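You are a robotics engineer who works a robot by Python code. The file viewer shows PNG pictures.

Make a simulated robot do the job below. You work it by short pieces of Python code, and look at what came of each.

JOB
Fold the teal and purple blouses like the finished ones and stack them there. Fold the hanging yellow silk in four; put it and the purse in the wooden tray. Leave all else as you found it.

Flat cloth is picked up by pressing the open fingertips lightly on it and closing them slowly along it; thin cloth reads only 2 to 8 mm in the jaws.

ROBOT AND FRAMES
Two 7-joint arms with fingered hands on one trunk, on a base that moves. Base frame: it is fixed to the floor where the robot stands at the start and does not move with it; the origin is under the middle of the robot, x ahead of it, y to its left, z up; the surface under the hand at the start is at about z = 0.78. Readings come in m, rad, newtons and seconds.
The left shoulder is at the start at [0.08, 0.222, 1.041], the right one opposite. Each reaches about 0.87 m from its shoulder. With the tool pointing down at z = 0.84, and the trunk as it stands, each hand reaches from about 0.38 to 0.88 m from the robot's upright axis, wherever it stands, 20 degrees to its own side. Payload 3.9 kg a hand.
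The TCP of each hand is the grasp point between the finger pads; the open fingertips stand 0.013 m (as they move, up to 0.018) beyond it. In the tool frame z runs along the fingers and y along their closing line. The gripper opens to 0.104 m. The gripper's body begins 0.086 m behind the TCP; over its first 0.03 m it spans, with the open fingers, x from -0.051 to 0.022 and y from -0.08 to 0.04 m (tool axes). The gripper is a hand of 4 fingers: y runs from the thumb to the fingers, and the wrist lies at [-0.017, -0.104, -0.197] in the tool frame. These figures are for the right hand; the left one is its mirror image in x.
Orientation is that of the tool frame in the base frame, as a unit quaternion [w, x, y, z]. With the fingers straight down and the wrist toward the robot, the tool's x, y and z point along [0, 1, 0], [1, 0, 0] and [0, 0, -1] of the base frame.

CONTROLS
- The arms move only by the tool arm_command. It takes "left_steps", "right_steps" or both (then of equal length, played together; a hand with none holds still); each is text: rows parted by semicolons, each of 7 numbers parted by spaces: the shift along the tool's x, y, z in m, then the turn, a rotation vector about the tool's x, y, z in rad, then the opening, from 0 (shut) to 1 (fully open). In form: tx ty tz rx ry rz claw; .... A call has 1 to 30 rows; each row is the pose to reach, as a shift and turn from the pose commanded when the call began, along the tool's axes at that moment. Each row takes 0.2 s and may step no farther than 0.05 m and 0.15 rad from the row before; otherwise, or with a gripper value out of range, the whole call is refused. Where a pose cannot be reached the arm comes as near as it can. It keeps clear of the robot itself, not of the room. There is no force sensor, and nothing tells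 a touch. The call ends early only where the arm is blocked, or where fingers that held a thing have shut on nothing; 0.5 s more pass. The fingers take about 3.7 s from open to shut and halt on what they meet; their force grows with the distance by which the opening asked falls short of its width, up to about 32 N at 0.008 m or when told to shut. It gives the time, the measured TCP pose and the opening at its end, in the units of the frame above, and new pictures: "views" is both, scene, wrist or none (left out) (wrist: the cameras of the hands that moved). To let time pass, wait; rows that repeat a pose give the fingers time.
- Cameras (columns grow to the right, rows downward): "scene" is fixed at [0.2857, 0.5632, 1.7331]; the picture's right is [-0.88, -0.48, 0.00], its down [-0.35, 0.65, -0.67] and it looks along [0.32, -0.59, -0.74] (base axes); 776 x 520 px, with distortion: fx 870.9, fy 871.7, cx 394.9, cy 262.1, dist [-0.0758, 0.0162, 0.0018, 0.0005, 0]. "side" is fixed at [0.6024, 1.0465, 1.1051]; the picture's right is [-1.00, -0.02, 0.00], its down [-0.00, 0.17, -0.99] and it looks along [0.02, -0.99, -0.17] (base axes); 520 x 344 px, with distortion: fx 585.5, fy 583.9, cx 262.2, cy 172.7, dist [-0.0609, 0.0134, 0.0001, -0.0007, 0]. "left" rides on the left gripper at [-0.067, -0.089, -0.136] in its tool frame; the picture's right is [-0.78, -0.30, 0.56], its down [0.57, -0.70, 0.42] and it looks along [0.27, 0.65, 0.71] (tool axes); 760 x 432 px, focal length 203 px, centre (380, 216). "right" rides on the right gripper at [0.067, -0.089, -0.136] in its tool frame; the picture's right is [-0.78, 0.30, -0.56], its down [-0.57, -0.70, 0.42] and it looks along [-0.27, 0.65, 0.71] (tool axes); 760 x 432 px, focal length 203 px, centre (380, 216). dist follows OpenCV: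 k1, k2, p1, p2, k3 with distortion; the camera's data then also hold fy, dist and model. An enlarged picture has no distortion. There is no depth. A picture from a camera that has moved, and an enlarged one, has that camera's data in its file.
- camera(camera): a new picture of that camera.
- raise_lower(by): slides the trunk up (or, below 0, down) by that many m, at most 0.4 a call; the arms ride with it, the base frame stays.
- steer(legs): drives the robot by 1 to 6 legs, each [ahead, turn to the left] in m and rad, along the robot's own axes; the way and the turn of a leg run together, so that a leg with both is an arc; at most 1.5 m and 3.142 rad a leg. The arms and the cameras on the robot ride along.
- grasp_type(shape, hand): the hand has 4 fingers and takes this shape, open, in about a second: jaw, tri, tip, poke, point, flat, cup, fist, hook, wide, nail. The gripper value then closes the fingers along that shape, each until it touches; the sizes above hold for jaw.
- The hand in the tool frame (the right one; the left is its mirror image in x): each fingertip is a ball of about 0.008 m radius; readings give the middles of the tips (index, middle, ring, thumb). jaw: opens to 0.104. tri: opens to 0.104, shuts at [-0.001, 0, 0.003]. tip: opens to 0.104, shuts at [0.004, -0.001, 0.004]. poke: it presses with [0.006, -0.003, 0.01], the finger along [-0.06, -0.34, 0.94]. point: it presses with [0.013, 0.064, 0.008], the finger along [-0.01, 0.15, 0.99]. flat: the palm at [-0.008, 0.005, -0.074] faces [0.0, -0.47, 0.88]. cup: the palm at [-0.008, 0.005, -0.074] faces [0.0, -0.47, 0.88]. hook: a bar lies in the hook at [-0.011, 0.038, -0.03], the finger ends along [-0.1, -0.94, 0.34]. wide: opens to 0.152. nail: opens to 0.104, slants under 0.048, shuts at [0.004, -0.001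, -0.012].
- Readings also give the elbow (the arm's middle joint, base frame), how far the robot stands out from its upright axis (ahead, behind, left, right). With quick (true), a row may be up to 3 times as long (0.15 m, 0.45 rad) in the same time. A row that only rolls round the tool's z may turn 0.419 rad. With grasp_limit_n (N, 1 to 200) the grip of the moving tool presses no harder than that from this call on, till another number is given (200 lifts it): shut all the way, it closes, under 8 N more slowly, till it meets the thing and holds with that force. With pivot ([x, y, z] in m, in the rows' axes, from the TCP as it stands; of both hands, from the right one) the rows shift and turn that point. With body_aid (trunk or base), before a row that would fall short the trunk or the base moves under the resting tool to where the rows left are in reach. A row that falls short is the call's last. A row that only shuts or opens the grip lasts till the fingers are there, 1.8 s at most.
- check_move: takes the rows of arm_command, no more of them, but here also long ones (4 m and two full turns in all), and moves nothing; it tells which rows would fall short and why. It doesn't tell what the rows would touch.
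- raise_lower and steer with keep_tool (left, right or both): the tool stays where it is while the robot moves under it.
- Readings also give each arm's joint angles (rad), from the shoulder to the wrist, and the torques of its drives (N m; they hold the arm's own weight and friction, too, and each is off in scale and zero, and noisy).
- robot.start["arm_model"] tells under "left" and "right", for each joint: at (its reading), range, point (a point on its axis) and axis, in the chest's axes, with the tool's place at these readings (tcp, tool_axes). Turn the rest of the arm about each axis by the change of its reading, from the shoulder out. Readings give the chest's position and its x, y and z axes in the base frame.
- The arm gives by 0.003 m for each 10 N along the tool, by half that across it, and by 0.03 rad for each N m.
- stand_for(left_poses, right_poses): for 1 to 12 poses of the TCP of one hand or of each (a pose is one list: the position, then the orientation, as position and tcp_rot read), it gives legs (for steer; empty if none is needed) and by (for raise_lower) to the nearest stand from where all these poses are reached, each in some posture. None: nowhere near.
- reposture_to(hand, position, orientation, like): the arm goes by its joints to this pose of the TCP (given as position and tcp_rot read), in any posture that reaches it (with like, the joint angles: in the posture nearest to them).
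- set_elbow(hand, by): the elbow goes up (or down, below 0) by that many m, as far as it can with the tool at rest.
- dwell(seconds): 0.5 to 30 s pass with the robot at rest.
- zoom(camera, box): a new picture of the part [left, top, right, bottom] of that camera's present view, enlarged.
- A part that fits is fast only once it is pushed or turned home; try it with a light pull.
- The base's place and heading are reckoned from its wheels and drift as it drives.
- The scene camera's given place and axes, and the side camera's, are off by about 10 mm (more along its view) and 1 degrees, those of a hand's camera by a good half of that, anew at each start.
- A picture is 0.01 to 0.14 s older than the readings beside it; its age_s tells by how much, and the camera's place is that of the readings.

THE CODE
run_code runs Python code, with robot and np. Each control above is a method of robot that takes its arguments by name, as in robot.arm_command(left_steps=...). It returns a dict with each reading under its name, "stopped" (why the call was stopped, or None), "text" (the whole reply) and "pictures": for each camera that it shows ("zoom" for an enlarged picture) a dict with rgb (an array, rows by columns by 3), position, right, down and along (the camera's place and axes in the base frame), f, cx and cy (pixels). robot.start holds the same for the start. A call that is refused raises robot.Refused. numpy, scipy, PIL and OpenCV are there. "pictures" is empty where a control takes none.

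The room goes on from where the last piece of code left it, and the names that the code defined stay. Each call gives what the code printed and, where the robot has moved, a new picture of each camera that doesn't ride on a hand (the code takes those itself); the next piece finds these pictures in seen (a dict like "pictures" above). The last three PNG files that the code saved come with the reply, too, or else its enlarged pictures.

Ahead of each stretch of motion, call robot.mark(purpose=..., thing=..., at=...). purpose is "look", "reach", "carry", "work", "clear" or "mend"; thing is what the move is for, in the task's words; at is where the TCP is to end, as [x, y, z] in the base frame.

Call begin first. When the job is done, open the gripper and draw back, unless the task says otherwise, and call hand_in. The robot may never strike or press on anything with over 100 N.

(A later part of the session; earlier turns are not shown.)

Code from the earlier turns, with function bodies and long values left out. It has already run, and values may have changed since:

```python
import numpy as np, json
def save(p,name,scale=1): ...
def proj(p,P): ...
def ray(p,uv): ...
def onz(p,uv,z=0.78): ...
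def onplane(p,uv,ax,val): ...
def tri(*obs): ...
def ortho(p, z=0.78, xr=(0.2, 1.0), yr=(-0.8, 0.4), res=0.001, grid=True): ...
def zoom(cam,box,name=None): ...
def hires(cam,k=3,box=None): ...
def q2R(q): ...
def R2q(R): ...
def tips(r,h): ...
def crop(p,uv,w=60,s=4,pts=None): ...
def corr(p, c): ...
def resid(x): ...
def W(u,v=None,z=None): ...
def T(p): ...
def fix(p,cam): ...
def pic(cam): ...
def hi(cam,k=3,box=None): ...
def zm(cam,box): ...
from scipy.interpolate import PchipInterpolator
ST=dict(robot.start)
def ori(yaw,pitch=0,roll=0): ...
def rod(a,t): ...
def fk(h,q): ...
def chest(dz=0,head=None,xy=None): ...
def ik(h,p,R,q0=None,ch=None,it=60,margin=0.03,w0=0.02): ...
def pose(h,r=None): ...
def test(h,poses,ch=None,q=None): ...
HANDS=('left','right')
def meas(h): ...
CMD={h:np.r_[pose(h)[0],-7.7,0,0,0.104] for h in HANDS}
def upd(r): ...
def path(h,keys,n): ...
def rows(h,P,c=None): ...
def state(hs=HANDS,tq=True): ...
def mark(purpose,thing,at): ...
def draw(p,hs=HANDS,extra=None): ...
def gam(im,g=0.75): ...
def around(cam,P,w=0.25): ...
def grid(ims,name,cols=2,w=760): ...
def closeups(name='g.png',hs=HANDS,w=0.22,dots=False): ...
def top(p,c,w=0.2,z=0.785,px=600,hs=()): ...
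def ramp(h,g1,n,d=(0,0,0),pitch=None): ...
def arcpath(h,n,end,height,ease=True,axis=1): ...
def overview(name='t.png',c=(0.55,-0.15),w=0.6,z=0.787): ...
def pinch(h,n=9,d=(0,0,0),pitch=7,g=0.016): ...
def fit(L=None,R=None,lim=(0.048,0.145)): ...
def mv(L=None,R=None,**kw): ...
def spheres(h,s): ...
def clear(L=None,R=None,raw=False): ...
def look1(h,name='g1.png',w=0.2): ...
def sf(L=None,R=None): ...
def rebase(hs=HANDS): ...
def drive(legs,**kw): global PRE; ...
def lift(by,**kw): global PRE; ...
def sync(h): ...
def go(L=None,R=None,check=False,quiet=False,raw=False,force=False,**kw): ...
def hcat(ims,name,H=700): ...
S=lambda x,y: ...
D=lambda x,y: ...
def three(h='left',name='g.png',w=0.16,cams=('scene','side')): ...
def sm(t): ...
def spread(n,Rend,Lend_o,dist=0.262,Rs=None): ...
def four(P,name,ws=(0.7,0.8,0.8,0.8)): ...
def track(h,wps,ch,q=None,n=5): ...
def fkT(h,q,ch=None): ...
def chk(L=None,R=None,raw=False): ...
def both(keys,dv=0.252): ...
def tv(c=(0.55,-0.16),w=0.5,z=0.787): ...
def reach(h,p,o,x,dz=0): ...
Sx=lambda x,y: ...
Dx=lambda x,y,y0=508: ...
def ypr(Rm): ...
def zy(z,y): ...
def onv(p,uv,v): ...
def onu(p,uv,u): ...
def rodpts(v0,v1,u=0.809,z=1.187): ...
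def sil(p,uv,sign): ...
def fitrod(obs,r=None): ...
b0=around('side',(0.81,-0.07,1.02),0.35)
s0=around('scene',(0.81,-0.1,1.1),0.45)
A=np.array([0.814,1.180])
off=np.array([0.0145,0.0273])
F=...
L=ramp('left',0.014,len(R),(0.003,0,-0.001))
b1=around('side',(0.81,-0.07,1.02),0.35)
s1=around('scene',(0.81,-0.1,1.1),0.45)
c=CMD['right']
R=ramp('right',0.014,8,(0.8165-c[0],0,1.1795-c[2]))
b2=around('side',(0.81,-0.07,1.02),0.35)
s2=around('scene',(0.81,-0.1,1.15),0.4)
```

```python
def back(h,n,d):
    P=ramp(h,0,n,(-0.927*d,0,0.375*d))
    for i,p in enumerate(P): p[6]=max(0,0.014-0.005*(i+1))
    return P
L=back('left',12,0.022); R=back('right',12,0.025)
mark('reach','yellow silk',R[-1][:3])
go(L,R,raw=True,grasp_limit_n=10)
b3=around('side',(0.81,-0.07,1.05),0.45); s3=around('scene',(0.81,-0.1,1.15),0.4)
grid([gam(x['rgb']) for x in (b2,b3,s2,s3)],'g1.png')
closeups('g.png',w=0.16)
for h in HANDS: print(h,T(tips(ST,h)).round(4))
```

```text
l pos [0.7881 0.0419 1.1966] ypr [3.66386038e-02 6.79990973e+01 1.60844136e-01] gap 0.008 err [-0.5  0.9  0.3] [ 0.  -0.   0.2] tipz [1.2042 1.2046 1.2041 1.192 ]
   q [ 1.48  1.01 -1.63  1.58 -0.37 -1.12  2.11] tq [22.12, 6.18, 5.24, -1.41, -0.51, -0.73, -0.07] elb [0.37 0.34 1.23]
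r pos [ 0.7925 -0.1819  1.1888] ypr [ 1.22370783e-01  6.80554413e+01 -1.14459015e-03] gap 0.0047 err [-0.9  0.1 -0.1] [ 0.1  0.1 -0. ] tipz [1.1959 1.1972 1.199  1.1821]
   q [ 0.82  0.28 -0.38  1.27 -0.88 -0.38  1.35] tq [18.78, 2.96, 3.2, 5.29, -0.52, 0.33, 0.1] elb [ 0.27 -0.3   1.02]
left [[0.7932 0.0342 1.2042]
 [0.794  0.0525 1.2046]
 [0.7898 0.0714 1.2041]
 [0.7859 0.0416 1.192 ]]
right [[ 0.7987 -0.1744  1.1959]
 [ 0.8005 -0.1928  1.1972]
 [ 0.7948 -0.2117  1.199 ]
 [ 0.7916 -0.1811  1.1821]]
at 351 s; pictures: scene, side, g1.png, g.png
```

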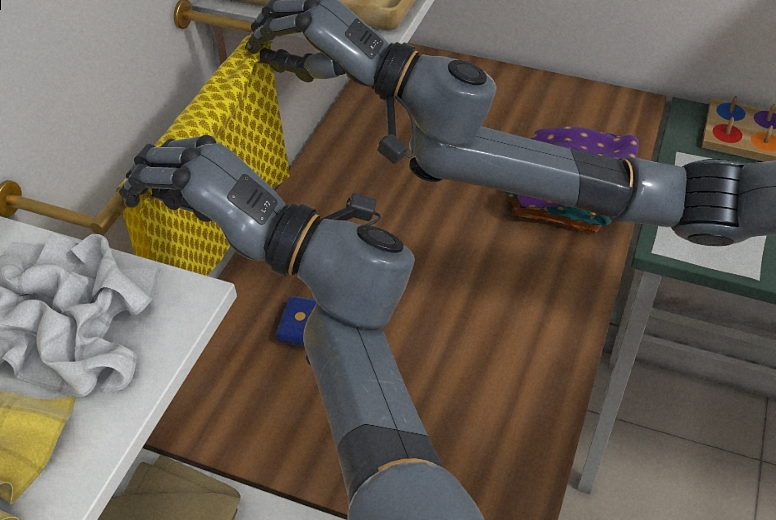

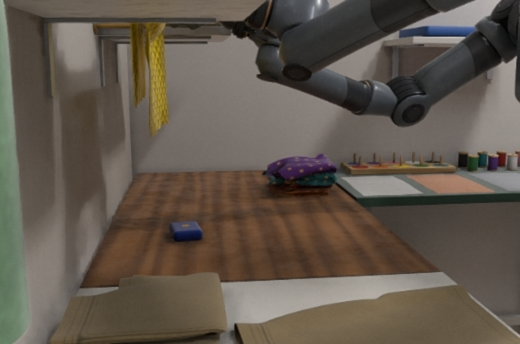

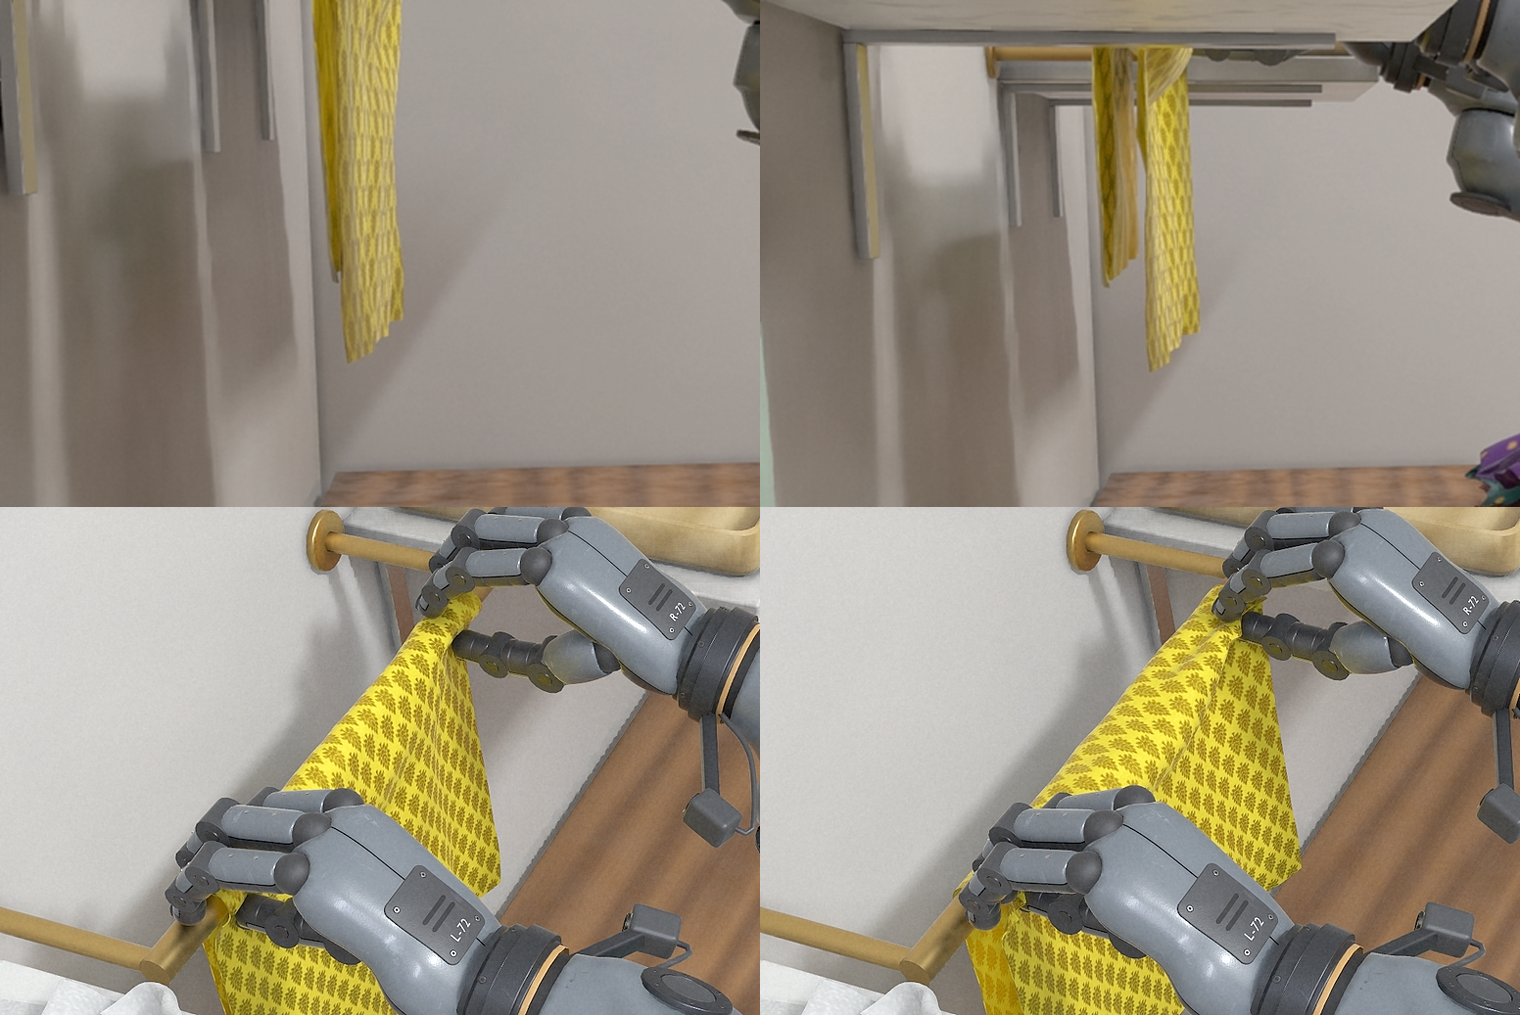

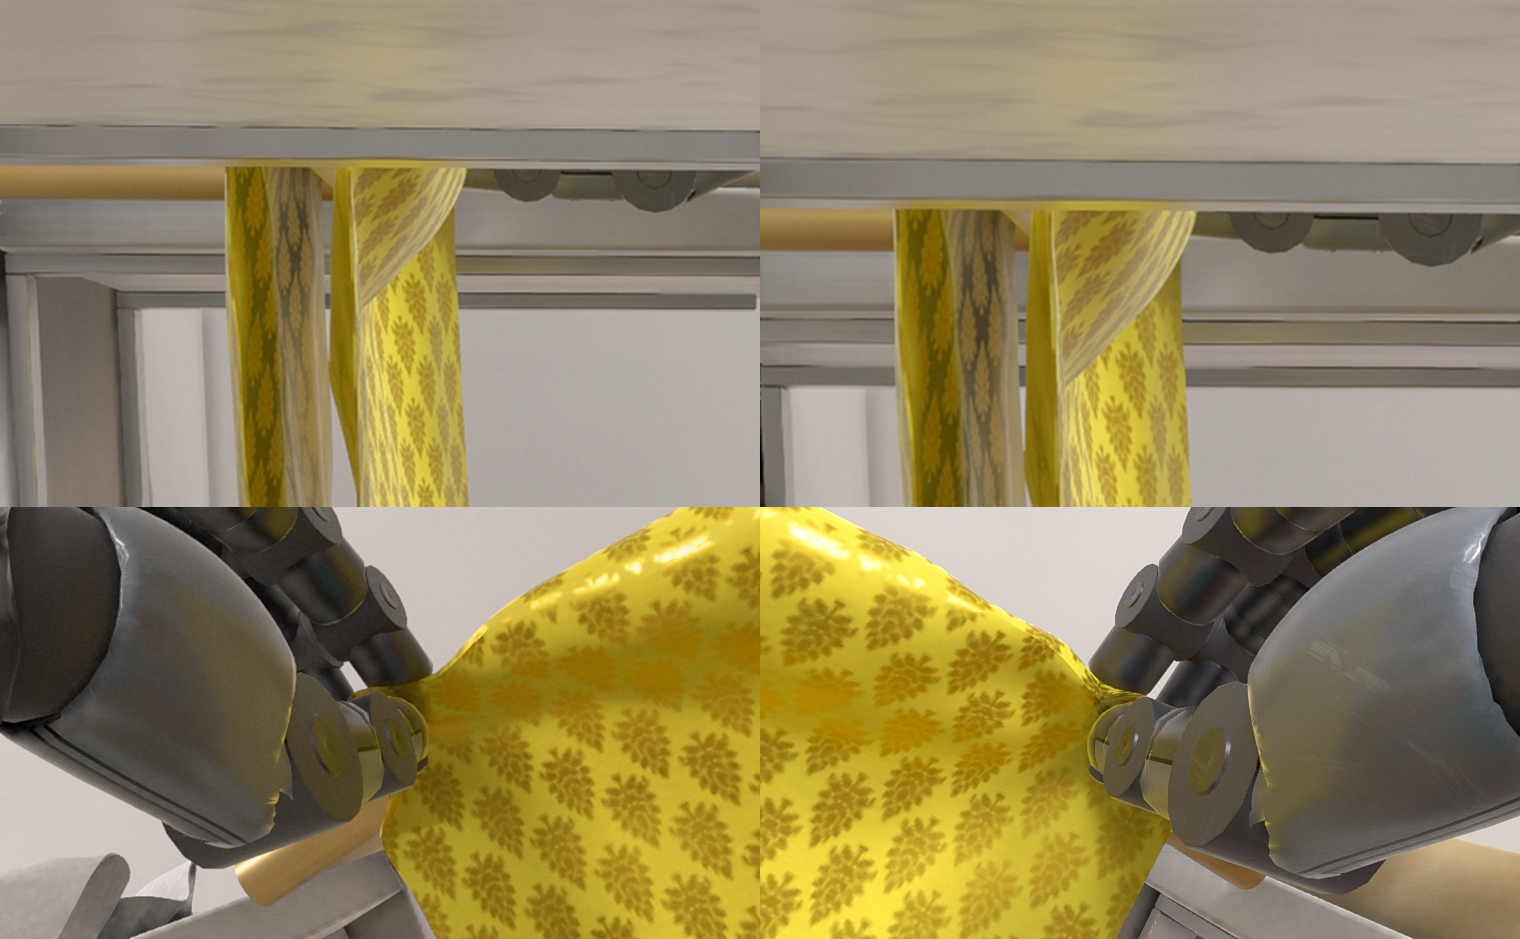

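```python
def pair(keys,n,start):
    """keys (t,u,v,z,yaw,pitch,half span,dz left) of the midpoint; gives raw rows for both hands"""
    ts=np.array([-0.3,0]+[k[0] for k in keys]+[keys[-1][0]+0.3]); vs=np.array([start,start]+[k[1:] for k in keys]+[keys[-1][1:]],float)
    S=PchipInterpolator(ts,vs)(np.minimum(np.arange(1,n+1)*0.2,ts[-2])); L=[];R=[]
    for u,v,z,y,p,s,dz in S:
        d=np.array([-np.sin(np.radians(y)),np.cos(np.radians(y))])*s
        L.append([u+d[0],v+d[1],z+dz/2,y,p,0,0]); R.append([u-d[0],v-d[1],z-dz/2,y,p,0,0])
    return L,R
def mid():
    l,r=CMD['left'],CMD['right']; d=l-r
    return [(l[0]+r[0])/2,(l[1]+r[1])/2,(l[2]+r[2])/2,np.degrees(np.arctan2(-d[0],d[1])),l[4],np.hypot(d[0],d[1])/2,d[2]]
m=mid(); print(m); m[3]=0
s=0.1115
K1=[(1.2,0.72,-0.07,1.245,0,58,s,0.007),(2.6,0.62,-0.07,1.28,0,45,s,0.007),(4.0,0.56,-0.08,1.17,0,25,s,0.007)]
for sg,v0,v1 in ((1,-0.20,0.0),(-1,0.02,-0.18)):
    K=K1+[(7.0,0.459,v0,1.01,90*sg,-18,s,0.007),(10,0.459,v1,0.81,90*sg,-35,s,0.007)]
    L,R=pair(K,50,m); print(sg,chk(L,R,raw=True))
    q={h:None for h in HANDS}
    for i in (12,19,27,34,42,49):
        for h,P in (('left',L),('right',R)):
            q[h],e,pts=ik(h,P[i][:3],ori(*P[i][3:6]),q[h],None)
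            print(i,h[0],np.round(P[i][:5],2),'e %.3f'%e,q[h].round(2),'elb',pts[3].round(2),'wr',pts[5].round(2))
print([j['range'] for j in robot.start['arm_model']['left']['joints']] if 'joints' in robot.start['arm_model']['left'] else robot.start['arm_model']['left'].keys())
```

```text
[np.float64(0.7909655), np.float64(-0.0705), np.float64(1.1925625000000002), np.float64(1.2122799787099905), np.float64(68.0), np.float64(0.11152496240864644), np.float64(0.0073750000000003535)]
1 left hand would fall short: row 20, 21, 22, 23, 24, 25, 26, 27, 28, 29 (row 20: the arm would meet the robot's body; short by 0.02 m and 0.105 rad; another posture of the arm reaches the last pose; with body_aid the robot looks for a place from which the rows are in reach)
12 l [6.20e-01 4.00e-02 1.28e+00 0.00e+00 4.50e+01] e 0.000 [ 1.74  1.34 -1.42  2.26  0.48 -1.38  1.66] elb [0.31 0.39 1.32] wr [0.41 0.06 1.35]
12 r [ 0.62 -0.18  1.28  0.   45.  ] e 0.000 [ 0.93  0.71 -0.47  2.1   0.21 -1.34  0.86] elb [ 0.27 -0.4   1.09] wr [ 0.41 -0.2   1.34]
19 l [ 0.56  0.03  1.17  0.   25.  ] e 0.000 [ 1.68  1.32 -1.41  2.42  0.76 -1.46  1.71] elb [0.31 0.39 1.3 ] wr [0.38 0.05 1.31]
19 r [ 0.56 -0.19  1.17  0.   25.  ] e 0.000 [ 0.76  0.75 -0.44  2.27  0.42 -1.59  0.85] elb [ 0.23 -0.42  1.06] wr [ 0.38 -0.21  1.3 ]
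27 l [ 0.41 -0.08  1.09 49.49 -0.4 ] e 0.000 [ 1.93  0.63 -1.39  2.12  1.74 -1.96  2.82] elb [0.38 0.2  1.34] wr [ 0.33 -0.14  1.28]
27 r [ 0.58 -0.22  1.08 49.49 -0.4 ] e 0.000 [ 0.86  0.83 -0.36  1.81  1.35 -1.53 -0.14] elb [ 0.24 -0.43  1.1 ] wr [ 0.52 -0.31  1.28]
34 l [  0.35  -0.2    1.01  90.   -18.  ] e 0.002 [ 2.7   0.06 -1.98  1.62  2.83 -1.18  2.97] elb [0.21 0.02 1.43] wr [ 0.33 -0.24  1.23]
34 r [  0.57  -0.2    1.01  90.   -18.  ] e 0.000 [ 1.05  0.7  -0.64  1.56  1.46 -1.74 -0.78] elb [ 0.29 -0.39  1.12] wr [ 0.59 -0.24  1.23]
42 l [  0.35  -0.09   0.88  90.   -30.18] e 0.000 [ 2.65  0.05 -2.2   2.13  2.8  -0.41  2.93] elb [0.23 0.02 1.42] wr [ 0.33 -0.08  1.11]
42 r [  0.57  -0.09   0.88  90.   -30.18] e 0.000 [ 1.08  0.39 -0.99  1.37  1.17 -1.57 -0.65] elb [ 0.31 -0.3   1.08] wr [ 0.59 -0.08  1.1 ]
49 l [  0.35   0.     0.81  90.   -35.  ] e 0.000 [ 2.49 -0.07 -2.43  2.29  2.76  0.05  2.84] elb [0.26 0.   1.38] wr [0.33 0.03 1.03]
49 r [  0.57  -0.     0.81  90.   -35.  ] e 0.000 [ 1.16  0.03 -1.15  0.94  1.1  -1.43 -0.64] elb [ 0.32 -0.19  1.08] wr [0.59 0.03 1.03]
-1 left hand would fall short: row 29, 30 (row 29: the arm would meet the other arm; short by 0.007 m and 0.0 rad; no clear posture reaches the last pose from here; it does with the base 0.2 m ahead and 0.0 to the left; it does with the tool turned by [-0.332, -0.349, -0.209] rad about the base axes; with body_aid the robot looks for a place from which the rows are in reach)
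12 l [6.20e-01 4.00e-02 1.28e+00 0.00e+00 4.50e+01] e 0.000 [ 1.74  1.34 -1.42  2.26  0.48 -1.38  1.66] elb [0.31 0.39 1.32] wr [0.41 0.06 1.35]
12 r [ 0.62 -0.18  1.28  0.   45.  ] e 0.000 [ 0.93  0.71 -0.47  2.1   0.21 -1.34  0.86] elb [ 0.27 -0.4   1.09] wr [ 0.41 -0.2   1.34]
19 l [ 0.56  0.03  1.17  0.   25.  ] e 0.000 [ 1.68  1.32 -1.41  2.42  0.76 -1.46  1.71] elb [0.31 0.39 1.3 ] wr [0.38 0.05 1.31]
19 r [ 0.56 -0.19  1.17  0.   25.  ] e 0.000 [ 0.76  0.75 -0.44  2.27  0.42 -1.59  0.85] elb [ 0.23 -0.42  1.06] wr [ 0.38 -0.21  1.3 ]
27 l [  0.58   0.05   1.09 -49.49  -0.4 ] e 0.000 [ 1.65  1.4  -1.45  2.1   1.64 -0.85  0.37] elb [0.3  0.41 1.3 ] wr [0.52 0.14 1.28]
27 r [  0.41  -0.1    1.08 -49.49  -0.4 ] e 0.000 [ 1.69  0.91 -1.28  2.41  1.48 -1.98  2.53] elb [ 0.29 -0.38  1.29] wr [ 0.33 -0.03  1.28]
34 l [ 5.70e-01  2.00e-02  1.01e+00 -9.00e+01 -1.80e+01] e 0.000 [ 1.61  1.03 -1.45  1.75  1.93 -1.15 -0.46] elb [0.37 0.33 1.27] wr [0.59 0.06 1.23]
34 r [ 3.50e-01  2.00e-02  1.01e+00 -9.00e+01 -1.80e+01] e 0.000 [ 2.66  0.38 -1.94  2.12  2.51 -1.02  2.97] elb [ 0.2  -0.16  1.47] wr [0.33 0.06 1.23]
42 l [  0.57  -0.09   0.88 -90.   -30.18] e 0.000 [ 1.57  0.46 -1.62  1.33  1.74 -1.13 -0.32] elb [0.4  0.18 1.21] wr [ 0.59 -0.1   1.11]
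42 r [  0.35  -0.09   0.88 -90.   -30.18] e 0.000 [ 2.58  0.21 -2.42  2.4   2.24 -0.21  2.97] elb [ 0.23 -0.13  1.43] wr [ 0.33 -0.1   1.1 ]
49 l [  0.57  -0.18   0.81 -90.   -35.  ] e 0.008 [ 1.44 -0.3  -1.45  0.23  1.59 -1.26 -0.65] elb [0.34 0.04 1.13] wr [ 0.58 -0.2   1.03]
49 r [  0.35  -0.18   0.81 -90.   -35.  ] e 0.086 [ 2.33  0.11 -2.54  2.3   2.83  0.09  2.18] elb [ 0.29 -0.13  1.37] wr [ 0.32 -0.16  1.03]
dict_keys(['at', 'range', 'point', 'axis', 'slides', 'tcp', 'tool_axes', 'ax', 'pt', 'rg', 'R'])
at 351 s; pictures: scene, side
```

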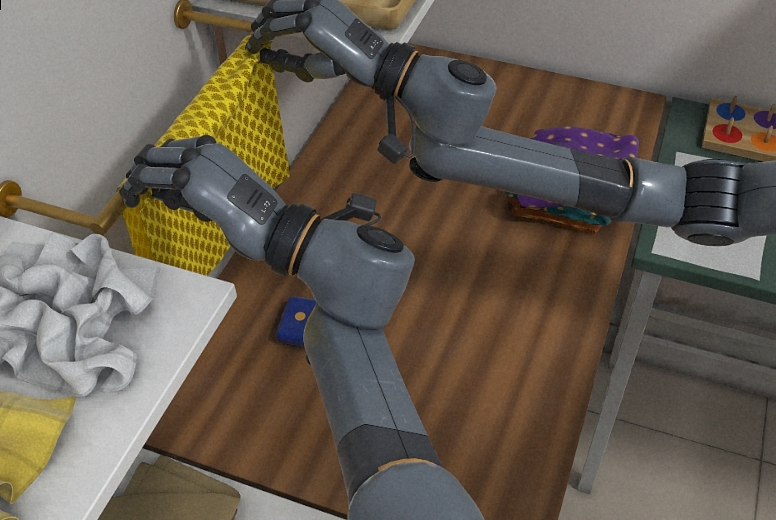

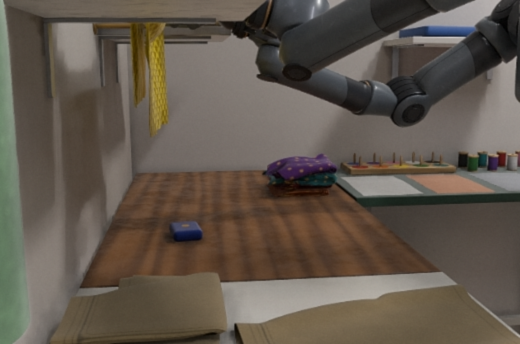

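```python
print(robot.start['arm_model']['left']['range'])
print({k:v for k,v in ST.items() if 'stands' in k or 'out' in k or 'robot' in k})
def emu(k,dth,dx=0,dz=0):
    t,u,v,z,y,p,s,d=k; o=T([ST['robot x, y, heading'][0],ST['robot x, y, heading'][1],0])[:2]
    o2=o+T([dx,0,0])[:2]; a=np.radians(-dth); w=np.array([u,v])-o2
    w=np.array([[np.cos(a),-np.sin(a)],[np.sin(a),np.cos(a)]])@w+o
    return (t,w[0],w[1],z-dz,y-dth,p,s,d)
K1=[(0.6,0.72,-0.07,1.245,0,58,s,0.007),(1.0,0.62,-0.07,1.27,0,48,s,0.007),(1.6,0.58,-0.08,1.17,0,30,s,0.007)]
for sg,v0,v1,p0,p1,dth,dx in [(-1,-0.04,-0.24,-15,-30,-25,0),(-1,-0.04,-0.24,-15,-30,-35,0),(-1,-0.10,-0.30,-15,-30,-25,0),(-1,-0.10,-0.30,-15,-30,-35,0),(-1,-0.30,-0.10,0,20,-25,0),(-1,-0.30,-0.10,0,25,-35,0),(-1,-0.30,-0.10,0,25,-45,0),
    (1,-0.14,0.06,-25,-35,0,0),(1,-0.14,0.06,-25,-35,0,-0.1),(1,-0.14,0.06,-25,-35,15,0),(1,-0.14,0.06,-25,-35,15,-0.08),(-1,0.0,-0.2,-25,-35,0,0),(-1,-0.05,-0.25,-25,-35,-15,0)]:
    K=K1+[emu((3.6,0.459,v0,1.01,90*sg,p0,s,0.007),dth,dx),emu((6,0.459,v1,0.80,90*sg,p1,s,0.007),dth,dx)]
    L,R=pair(K,30,m); print((sg,v0,v1,p0,p1,dth,dx),chk(L,R,raw=True)[:170])
```

```text
[[-1.15192, 2.96706], [-0.40143, 2.56563], [-2.56563, 2.56563], [0.03491, 2.51327], [-2.86234, 2.86234], [-2.00713, 2.00713], [-3.00197, 3.00197]]
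{'robot x, y, heading': [-0.0068, 0.0004, 0.004], 'stands out': [0.83, 0.24, 0.46, 0.34], "left joints allow a turn about the tool's z of": [6.283, -2.443], "right joints allow a turn about the tool's z of": [1.047, -5.934], 'right hand out of reach, approached as far as the arm can': 'row 5 (row 5: joint 1, 4 at its end (1 is at the shoulder); short by 0.006 m and 0.087 rad)'}
(-1, -0.04, -0.24, -15, -30, -25, 0) every row is in reach
(-1, -0.04, -0.24, -15, -30, -35, 0) every row is in reach
(-1, -0.1, -0.3, -15, -30, -25, 0) every row is in reach
(-1, -0.1, -0.3, -15, -30, -35, 0) every row is in reach
(-1, -0.3, -0.1, 0, 20, -25, 0) right hand would fall short: row 24, 25, 26, 27, 28, 29, 30 (row 24: joint 6, 7 at its end (1 is at the shoulder); short by 0.028 m and 0.035 rad; the last pose is in rea
(-1, -0.3, -0.1, 0, 25, -35, 0) right hand would fall short: row 26, 27, 28, 29, 30 (row 26: the arm would meet the robot's body; short by 0.007 m and 0.017 rad; no clear posture reaches the last pose f
(-1, -0.3, -0.1, 0, 25, -45, 0) right hand would fall short: row 25, 26, 27, 28, 29, 30 (row 25: the arm would meet the robot's body; short by 0.027 m and 0.052 rad; no clear posture reaches the last po
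(1, -0.14, 0.06, -25, -35, 0, 0) left hand would fall short: row 23, 24 (row 23: the arm would meet the robot's body; short by 0.01 m and 0.0 rad; another posture of the arm reaches the last pose; with b
(1, -0.14, 0.06, -25, -35, 0, -0.1) left hand would fall short: row 28, 29, 30 (row 28: joint 3, 7 at its end (1 is at the shoulder); short by 0.022 m and 0.017 rad; another posture of the arm reaches the l
(1, -0.14, 0.06, -25, -35, 15, 0) left hand would fall short: row 17, 18, 19, 20, 21, 22, 23, 24, 25, 26, 27, 28, 29, 30 (row 17: the arm would meet the robot's body; short by 0.004 m and 0.017 rad; anoth
(1, -0.14, 0.06, -25, -35, 15, -0.08) left hand would fall short: row 18, 19, 20, 21, 22, 23, 24, 25, 26, 27 (row 18: the arm would meet the other arm; short by 0.02 m and 0.052 rad; another posture of the ar
(-1, 0.0, -0.2, -25, -35, 0, 0) left hand would fall short: row 28, 29, 30 (row 28: the arm would meet the robot's body; short by 0.017 m and 0.0 rad; no clear posture reaches the last pose from here; i
(-1, -0.05, -0.25, -25, -35, -15, 0) every row is in reach
at 351 s; pictures: scene, side
```

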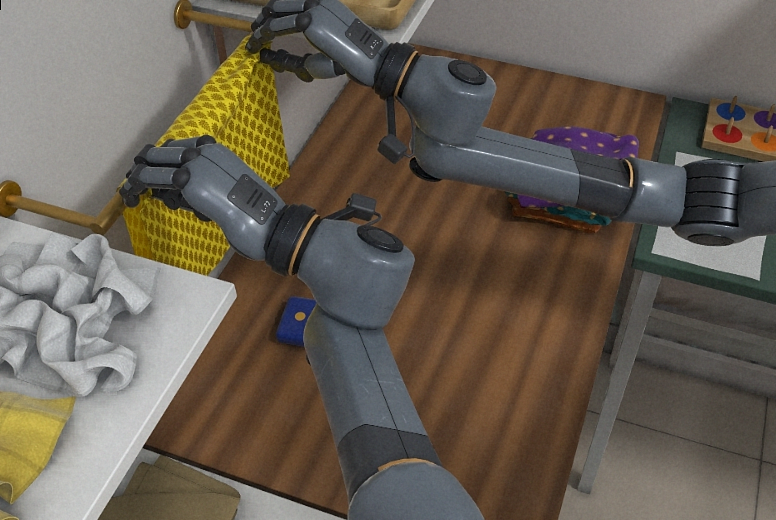

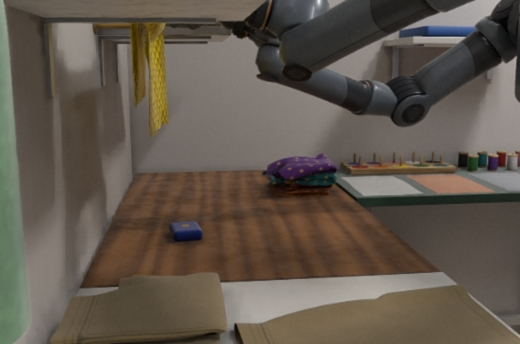

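```python
m=mid(); m[3]=0; dU=CMD['left'][0]-CMD['right'][0]
K=[(1.6,0.715,-0.07,1.24,0,58,0.112,0.007),(3.4,0.615,-0.07,1.26,0,44,0.112,0.007),(5.0,0.56,-0.07,1.17,-15,22,0.112,0.007)]
L,R=pair(K,25,m); L=np.array(L);R=np.array(R)
w=np.clip(1-np.arange(1,26)/6,0,1); L[:,0]+=dU/2*w; R[:,0]-=dU/2*w
print(chk(L,R,raw=True))
mark('carry','yellow silk',R[-1][:3])
go(L,R,raw=True,grasp_limit_n=15)
pp=four((0.56,-0.07,1.07),'g.png',(0.6,0.6,0.6,0.6))
```

```text
every row is in reach
l pos [0.588  0.0389 1.1731] ypr [-14.77304885  22.11765612   0.14400815] gap 0.0027 err [-1.   0.7 -0.4] [0.2 0.1 0.1] tipz [1.1736 1.1727 1.1739 1.1713]
   q [ 1.66  1.46 -1.42  2.34  0.84 -1.07  1.43] tq [14.99, 2.5, 4.55, -2.74, -1.6, 0.22, -0.09] elb [0.28 0.42 1.3 ]
r pos [ 0.5306 -0.1788  1.1666] ypr [-15.16872767  22.0596863   -0.19571748] gap 0.0034 err [-0.4 -0.6  0.1] [-0.2  0.1 -0.2] tipz [1.1665 1.1669 1.1721 1.1626]
   q [ 0.86  0.6  -0.55  2.28  0.22 -1.95  1.01] tq [14.38, 2.03, 4.69, 1.79, -1.29, 0.63, 0.02] elb [ 0.27 -0.38  1.06]
at 357 s; pictures: scene, side, g.png
```

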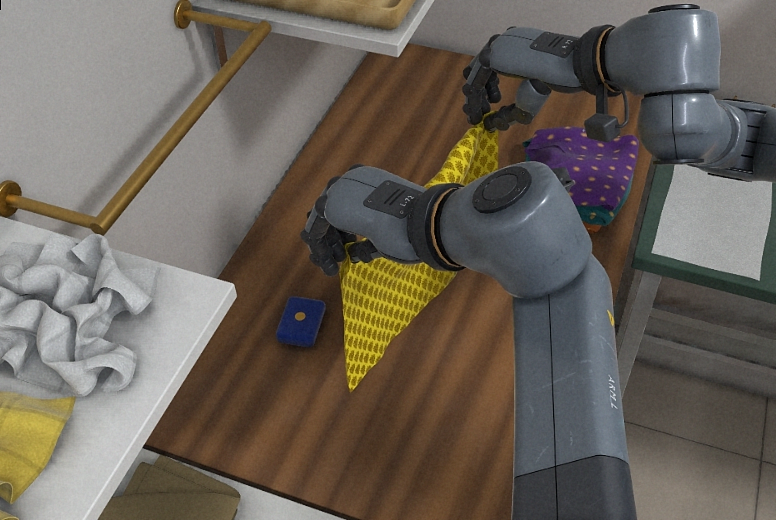

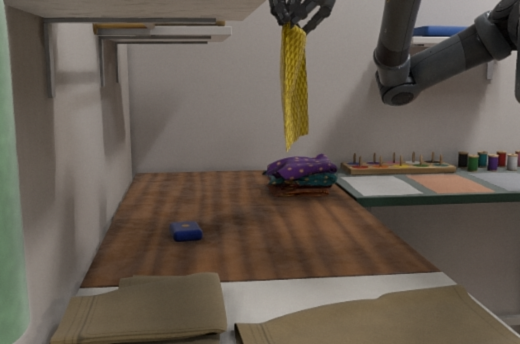

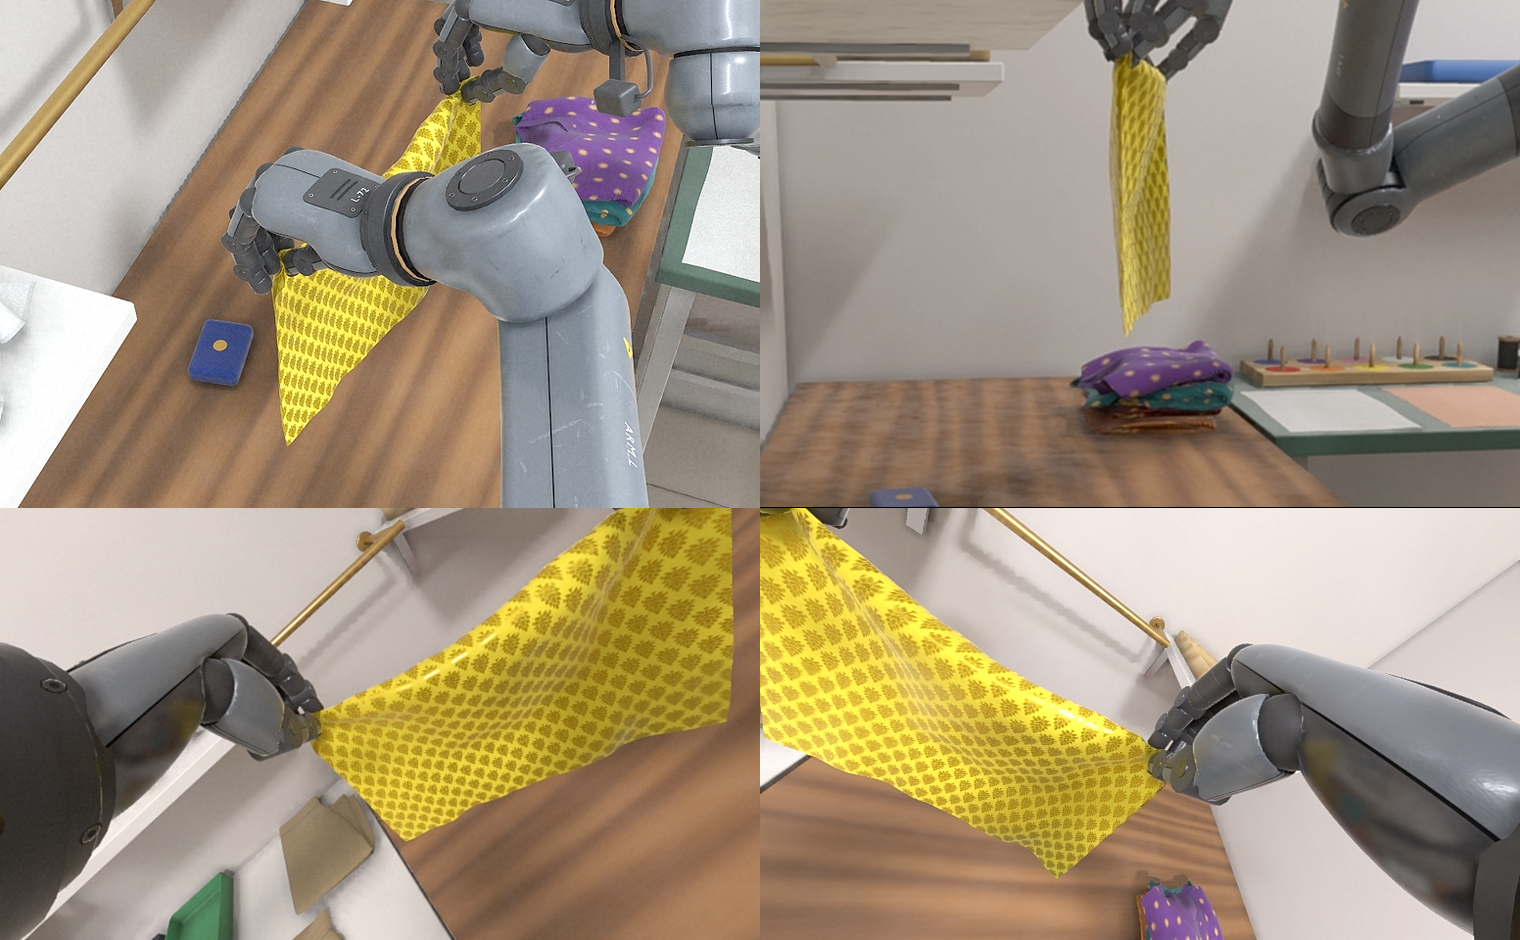

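```python
closeups('g.png',w=0.12)
ims=[gam(around(c,pose(h)[0],0.1)['rgb']) for c,h in (('scene','left'),('scene','right'),('right','left'),('left','right'))]
grid(ims,'g1.png')
for h in HANDS:
    t=T(tips(ST,h)); p,Rr=pose(h); print(h,((t-p)@Rr).round(4))
```

```text
left [[-0.0074  0.0099  0.0035]
 [ 0.0108  0.0075  0.0035]
 [ 0.0291  0.0005 -0.0006]
 [-0.0008 -0.0041  0.0003]]
right [[ 0.0071  0.0076  0.0032]
 [-0.011   0.0097  0.0036]
 [-0.0298  0.0103 -0.0017]
 [ 0.0008 -0.0065  0.0017]]
at 358 s; pictures: g.png, g1.png
```

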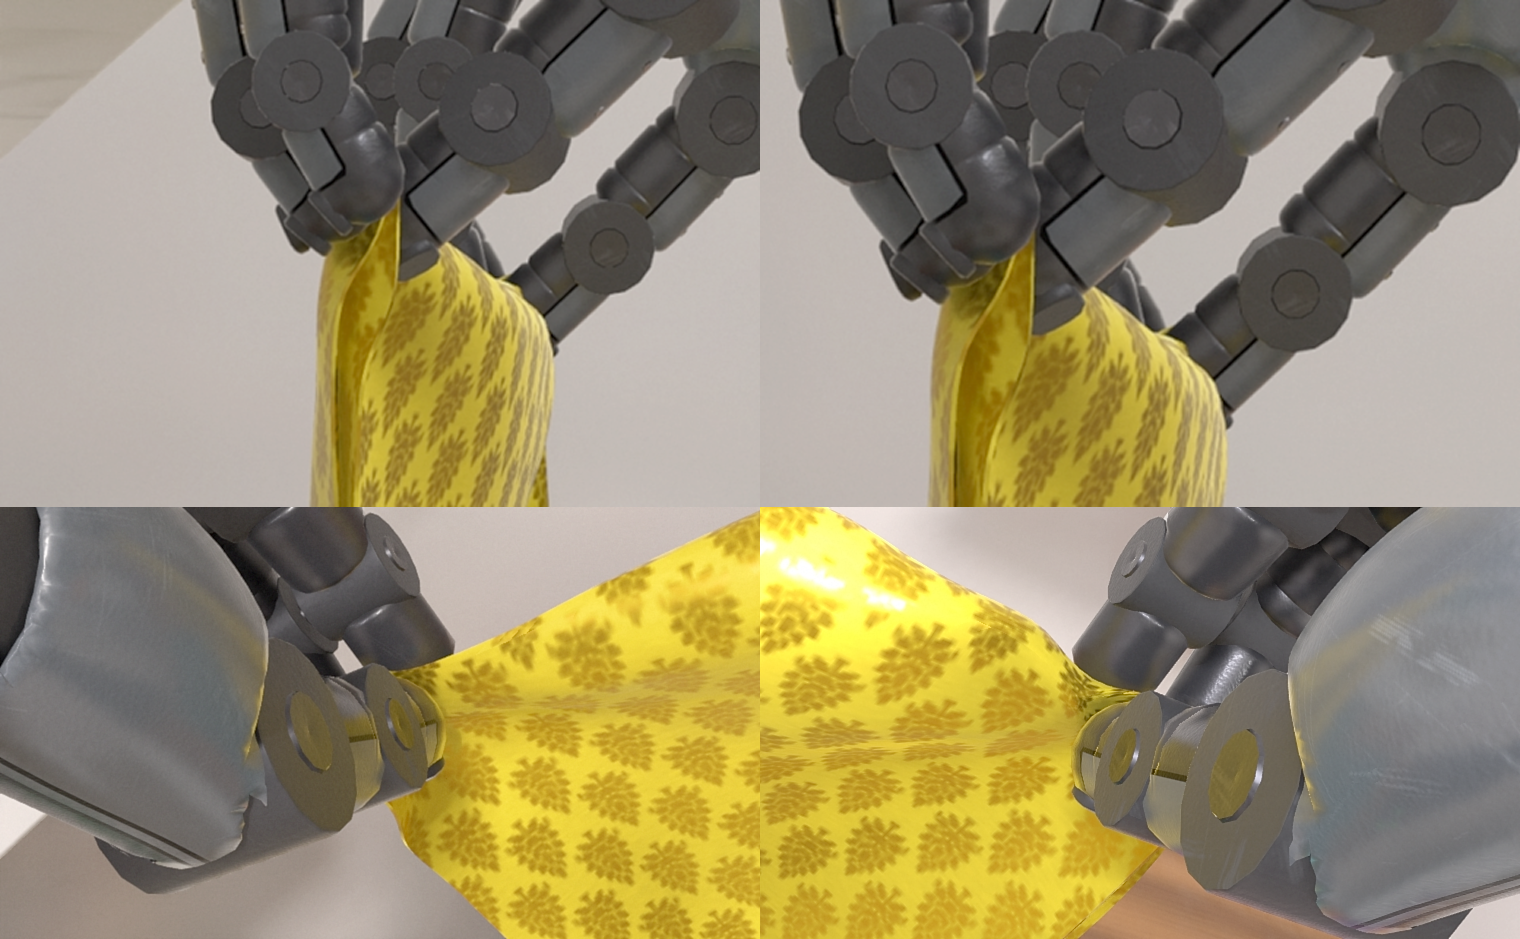

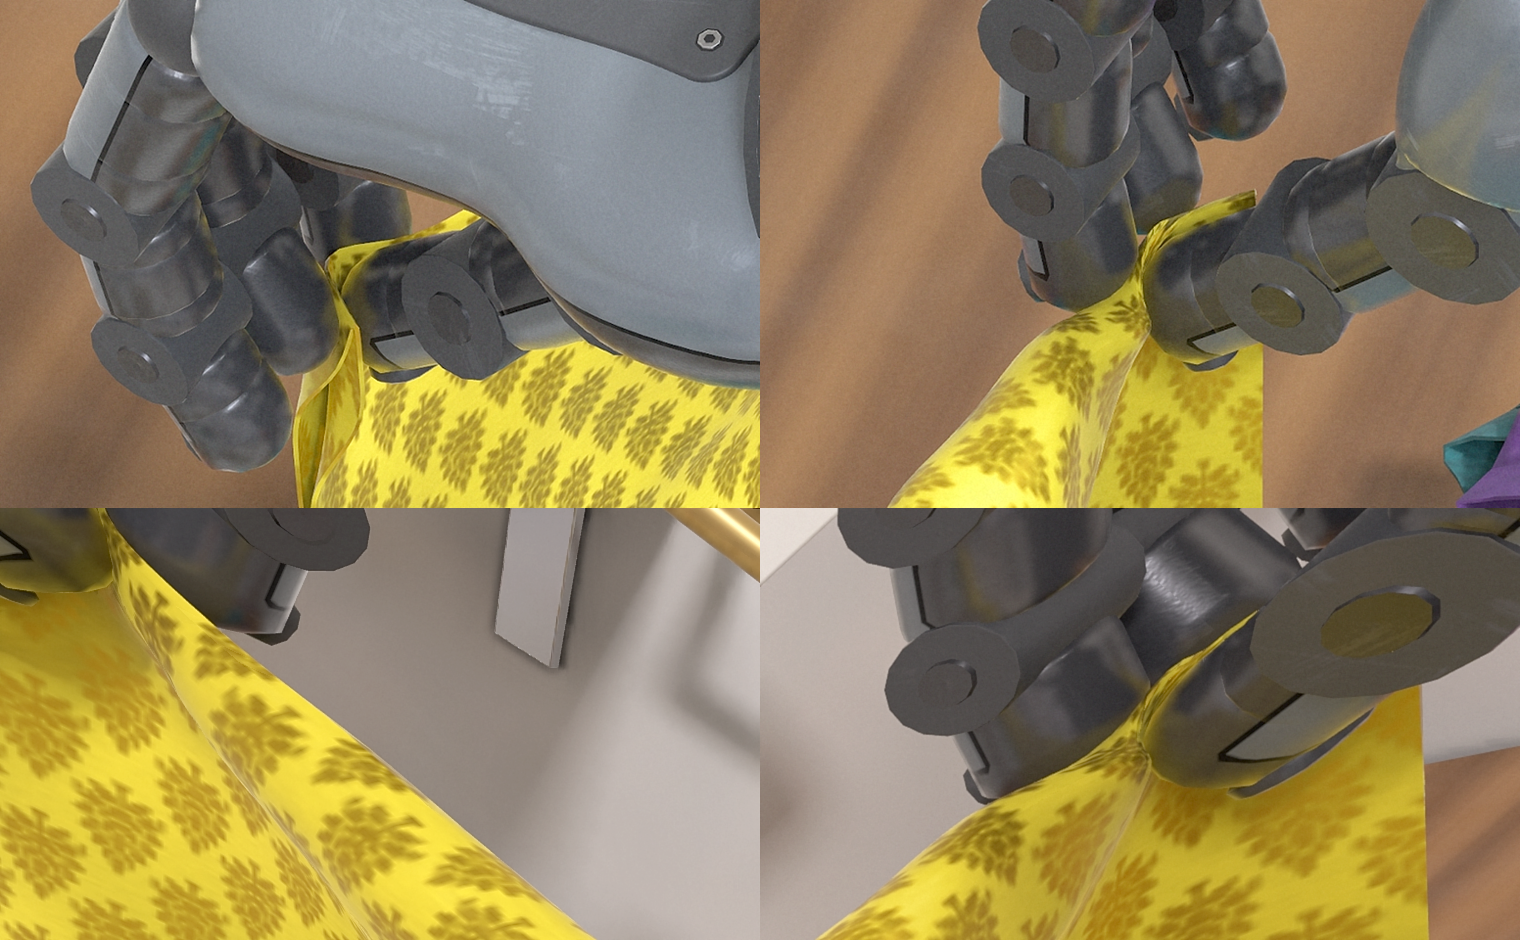

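```python
print(tri((pp[0],(288,445)),(pp[2],(408,332)),(pp[1],(367,335))))
print(tri((pp[3],(298,370)),(pp[2],(726,213)),(pp[1],(409,297))))
print(tri((pp[3],(298,370)),(pp[2],(726,213))))
def emu7(p,dth,dx=0,dz=0):
    k=emu((0,p[0],p[1],p[2],p[3],p[4],0,0),dth,dx,dz); return [k[1],k[2],k[3],k[4],p[4],p[5],p[6]]
def chkseq(Ls,Rs,dth,dx=0,dz=0,n=30):
    out=[]
    for h,S in (('left',Ls),('right',Rs)):
        P=np.array([CMD[h]]+[emu7(p,dth,dx,dz) for p in S]); t=np.linspace(0,len(S),n+1)[1:]
        out.append(np.stack([np.interp(t,np.arange(len(P)),P[:,i]) for i in range(7)],1))
    return chk(out[0],out[1],raw=True)
for dth in (0,-15,-22,-30):
  for vc in (-0.13,-0.17,-0.21):
    Ls=[[0.35,vc+0.08,0.9,-7,30,0,0.04],[0.34,vc+0.08,0.786,-7,42,0,0.04],[0.34,vc+0.08,0.95,-7,10,0,0],[0.44,vc+0.08,0.80,-7,-33,0,0],[0.46,vc+0.08,0.85,-7,-10,0,0]]
    Rs=[[p[0],p[1]-0.16,p[2],7,p[4],0,p[6]] for p in Ls]
    print(dth,vc,chkseq(Ls,Rs,dth)[:200])
```

```text
(array([0.5648, 0.075 , 0.9218]), array([0.0586, 0.051 , 0.1076]))
(array([ 0.464 , -0.179 ,  0.9098]), array([0.0673, 0.072 , 0.1387]))
(array([ 0.5086, -0.1852,  0.9819]), array([0.0002, 0.0002]))
0 -0.13 left hand would fall short: row 6, 16, 17, 18, 19, 20 (row 6: the arm would meet the robot's body; short by 0.009 m and 0.0 rad; another posture of the arm reaches the last pose; with body_aid the rob
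0 -0.17 left hand would fall short: row 6, 14, 15, 16, 17, 18, 19, 20 (row 6: the arm would meet the other arm; short by 0.067 m and 0.035 rad; another posture of the arm reaches the last pose; with body_aid 
0 -0.21 left hand would fall short: row 5, 6, 13, 14, 15, 16, 17, 18, 19, 20 (row 5: the arm would meet the other arm; short by 0.05 m and 0.017 rad; another posture of the arm reaches the last pose; with bod
-15 -0.13 left hand would fall short: row 6, 7, 8, 9, 10, 15, 16, 17, 18, 19 (row 6: the arm would meet the robot's body; short by 0.033 m and 0.035 rad; another posture of the arm reaches the last pose; with b
-15 -0.17 left hand would fall short: row 17, 18 (row 17: the arm would meet the robot's body; short by 0.025 m and 0.087 rad; another posture of the arm reaches the last pose; with body_aid the robot looks for
-15 -0.21 left hand would fall short: row 17, 18 (row 17: the arm would meet the other arm; short by 0.008 m and 0.035 rad; another posture of the arm reaches the last pose; with body_aid the robot looks for a 
-22 -0.13 left hand would fall short: row 4, 5, 6, 7, 8, 9, 10, 11, 12, 13, 14, 15, 16, 17, 18, 19, 20, 21 (row 4: the arm would meet the robot's body; short by 0.034 m and 0.052 rad; another posture of the arm
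-22 -0.17 left hand would fall short: row 17, 18, 19, 20, 21, 22, 23 (row 17: the arm would meet the robot's body; short by 0.027 m and 0.087 rad; another posture of the arm reaches the last pose; with body_aid
-22 -0.21 every row is in reach
-30 -0.13 left hand would fall short: row 3, 4, 5, 6, 7, 8, 9, 10, 11, 12, 13, 14, 15, 16, 17, 18, 19, 20, 21, 22 (row 3: the arm would meet the robot's body; short by 0.005 m and 0.017 rad; another posture of 
-30 -0.17 left hand would fall short: row 6, 7, 8, 9, 10, 11, 16, 17, 18, 19, 20 (row 6: the arm would meet the robot's body; short by 0.022 m and 0.035 rad; another posture of the arm reaches the last pose; wi
-30 -0.21 left hand would fall short: row 18 (row 18: the arm would meet the robot's body; short by 0.025 m and 0.087 rad; another posture of the arm reaches the last pose; with body_aid the robot looks for a p
at 358 s; pictures: scene, side
```

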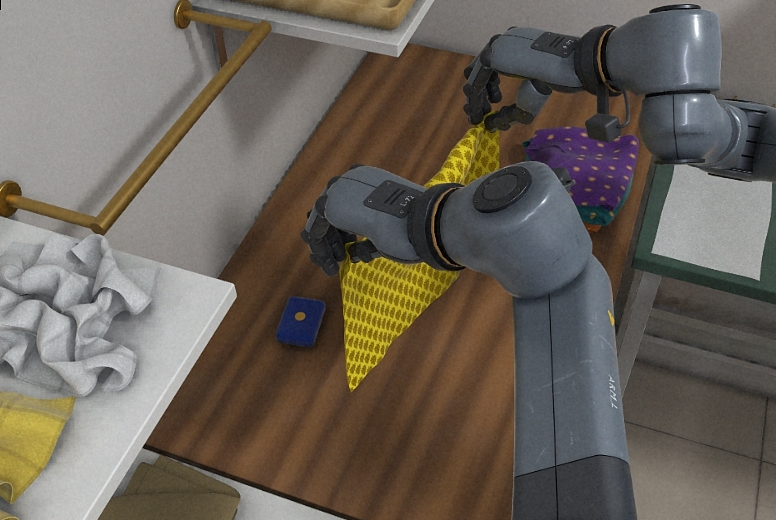

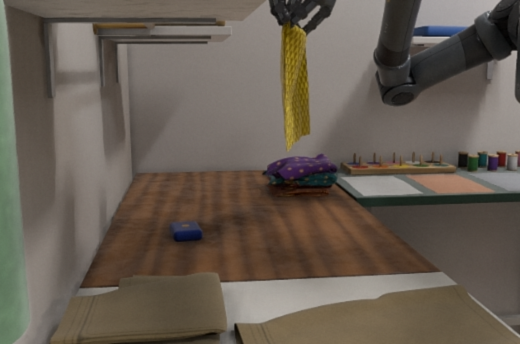

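```python
pa=pic('scene'); pl=pic('left'); pr=pic('right')
print(tri((pp[0],(288,445)),(pp[2],(408,332))))
m=mid(); print(np.round(m,3))
for dth,dx in ((-15,0),(-20,0),(-20,-0.04),(-25,0),(-25,-0.04)):
  for vc in (-0.16,-0.19):
    Ls=[[0.37,vc+0.08,0.9,-7,10,0,0.04],[0.34,vc+0.08,0.786,-7,42,0,0.04],[0.34,vc+0.08,0.95,-7,-8,0,0],[0.44,vc+0.08,0.80,-7,-33,0,0],[0.46,vc+0.08,0.85,-7,-10,0,0]]
    Rs=[[p[0],p[1]-0.16,p[2],7,p[4],0,p[6]] for p in Ls]
    K=[emu((3,0.459,vc+0.10,0.99,-90,-15,0.112,0.007),dth,dx),emu((6,0.459,vc-0.10,0.80,-90,-28,0.112,0.007),dth,dx)]
    L,R=pair(K,30,m)
    print(dth,dx,vc,'|',chk(L,R,raw=True)[:110],'|',chkseq(Ls,Rs,dth,dx)[:130])
```

```text
(array([0.5954, 0.059 , 0.9744]), array([0.0021, 0.0021]))
[ 5.60e-01 -7.00e-02  1.17e+00 -1.50e+01  2.20e+01  1.12e-01  7.00e-03]
-15 0 -0.16 | right hand would fall short: row 25, 26, 27, 28, 29, 30 (row 25: the arm would meet the robot's body; short by | left hand would fall short: row 18 (row 18: the arm would meet the robot's body; short by 0.024 m and 0.122 rad; another posture o
-15 0 -0.19 | left hand would fall short: row 30 (row 30: the arm is stretched; short by 0.006 m and 0.0 rad; the last pose  | left hand would fall short: row 18, 19, 20 (row 18: the arm would meet the robot's body; short by 0.009 m and 0.052 rad; another p
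-20 0 -0.16 | every row is in reach | left hand would fall short: row 16, 17, 18, 19, 20 (row 16: the arm would meet the robot's body; short by 0.015 m and 0.087 rad; a
-20 0 -0.19 | every row is in reach | left hand would fall short: row 18, 19, 20 (row 18: the arm would meet the robot's body; short by 0.017 m and 0.087 rad; another p
-20 -0.04 -0.16 | every row is in reach | left hand would fall short: row 18, 19 (row 18: the arm would meet the robot's body; short by 0.005 m and 0.017 rad; another postu
-20 -0.04 -0.19 | left hand would fall short: row 28, 29, 30 (row 28: the arm is stretched; short by 0.007 m and 0.0 rad; the la | left hand would fall short: row 18, 19 (row 18: the arm would meet the robot's body; short by 0.007 m and 0.035 rad; another postu
-25 0 -0.16 | every row is in reach | left hand would fall short: row 16, 17, 18, 19, 20, 21 (row 16: the arm would meet the robot's body; short by 0.017 m and 0.087 ra
-25 0 -0.19 | every row is in reach | left hand would fall short: row 17, 18, 20 (row 17: the arm would meet the robot's body; short by 0.005 m and 0.017 rad; another p
-25 -0.04 -0.16 | every row is in reach | left hand would fall short: row 18, 19 (row 18: the arm would meet the robot's body; short by 0.003 m and 0.017 rad; another postu
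-25 -0.04 -0.19 | every row is in reach | left hand would fall short: row 18, 19 (row 18: the arm would meet the robot's body; short by 0.006 m and 0.035 rad; another postu
at 358 s; pictures: scene, side
```

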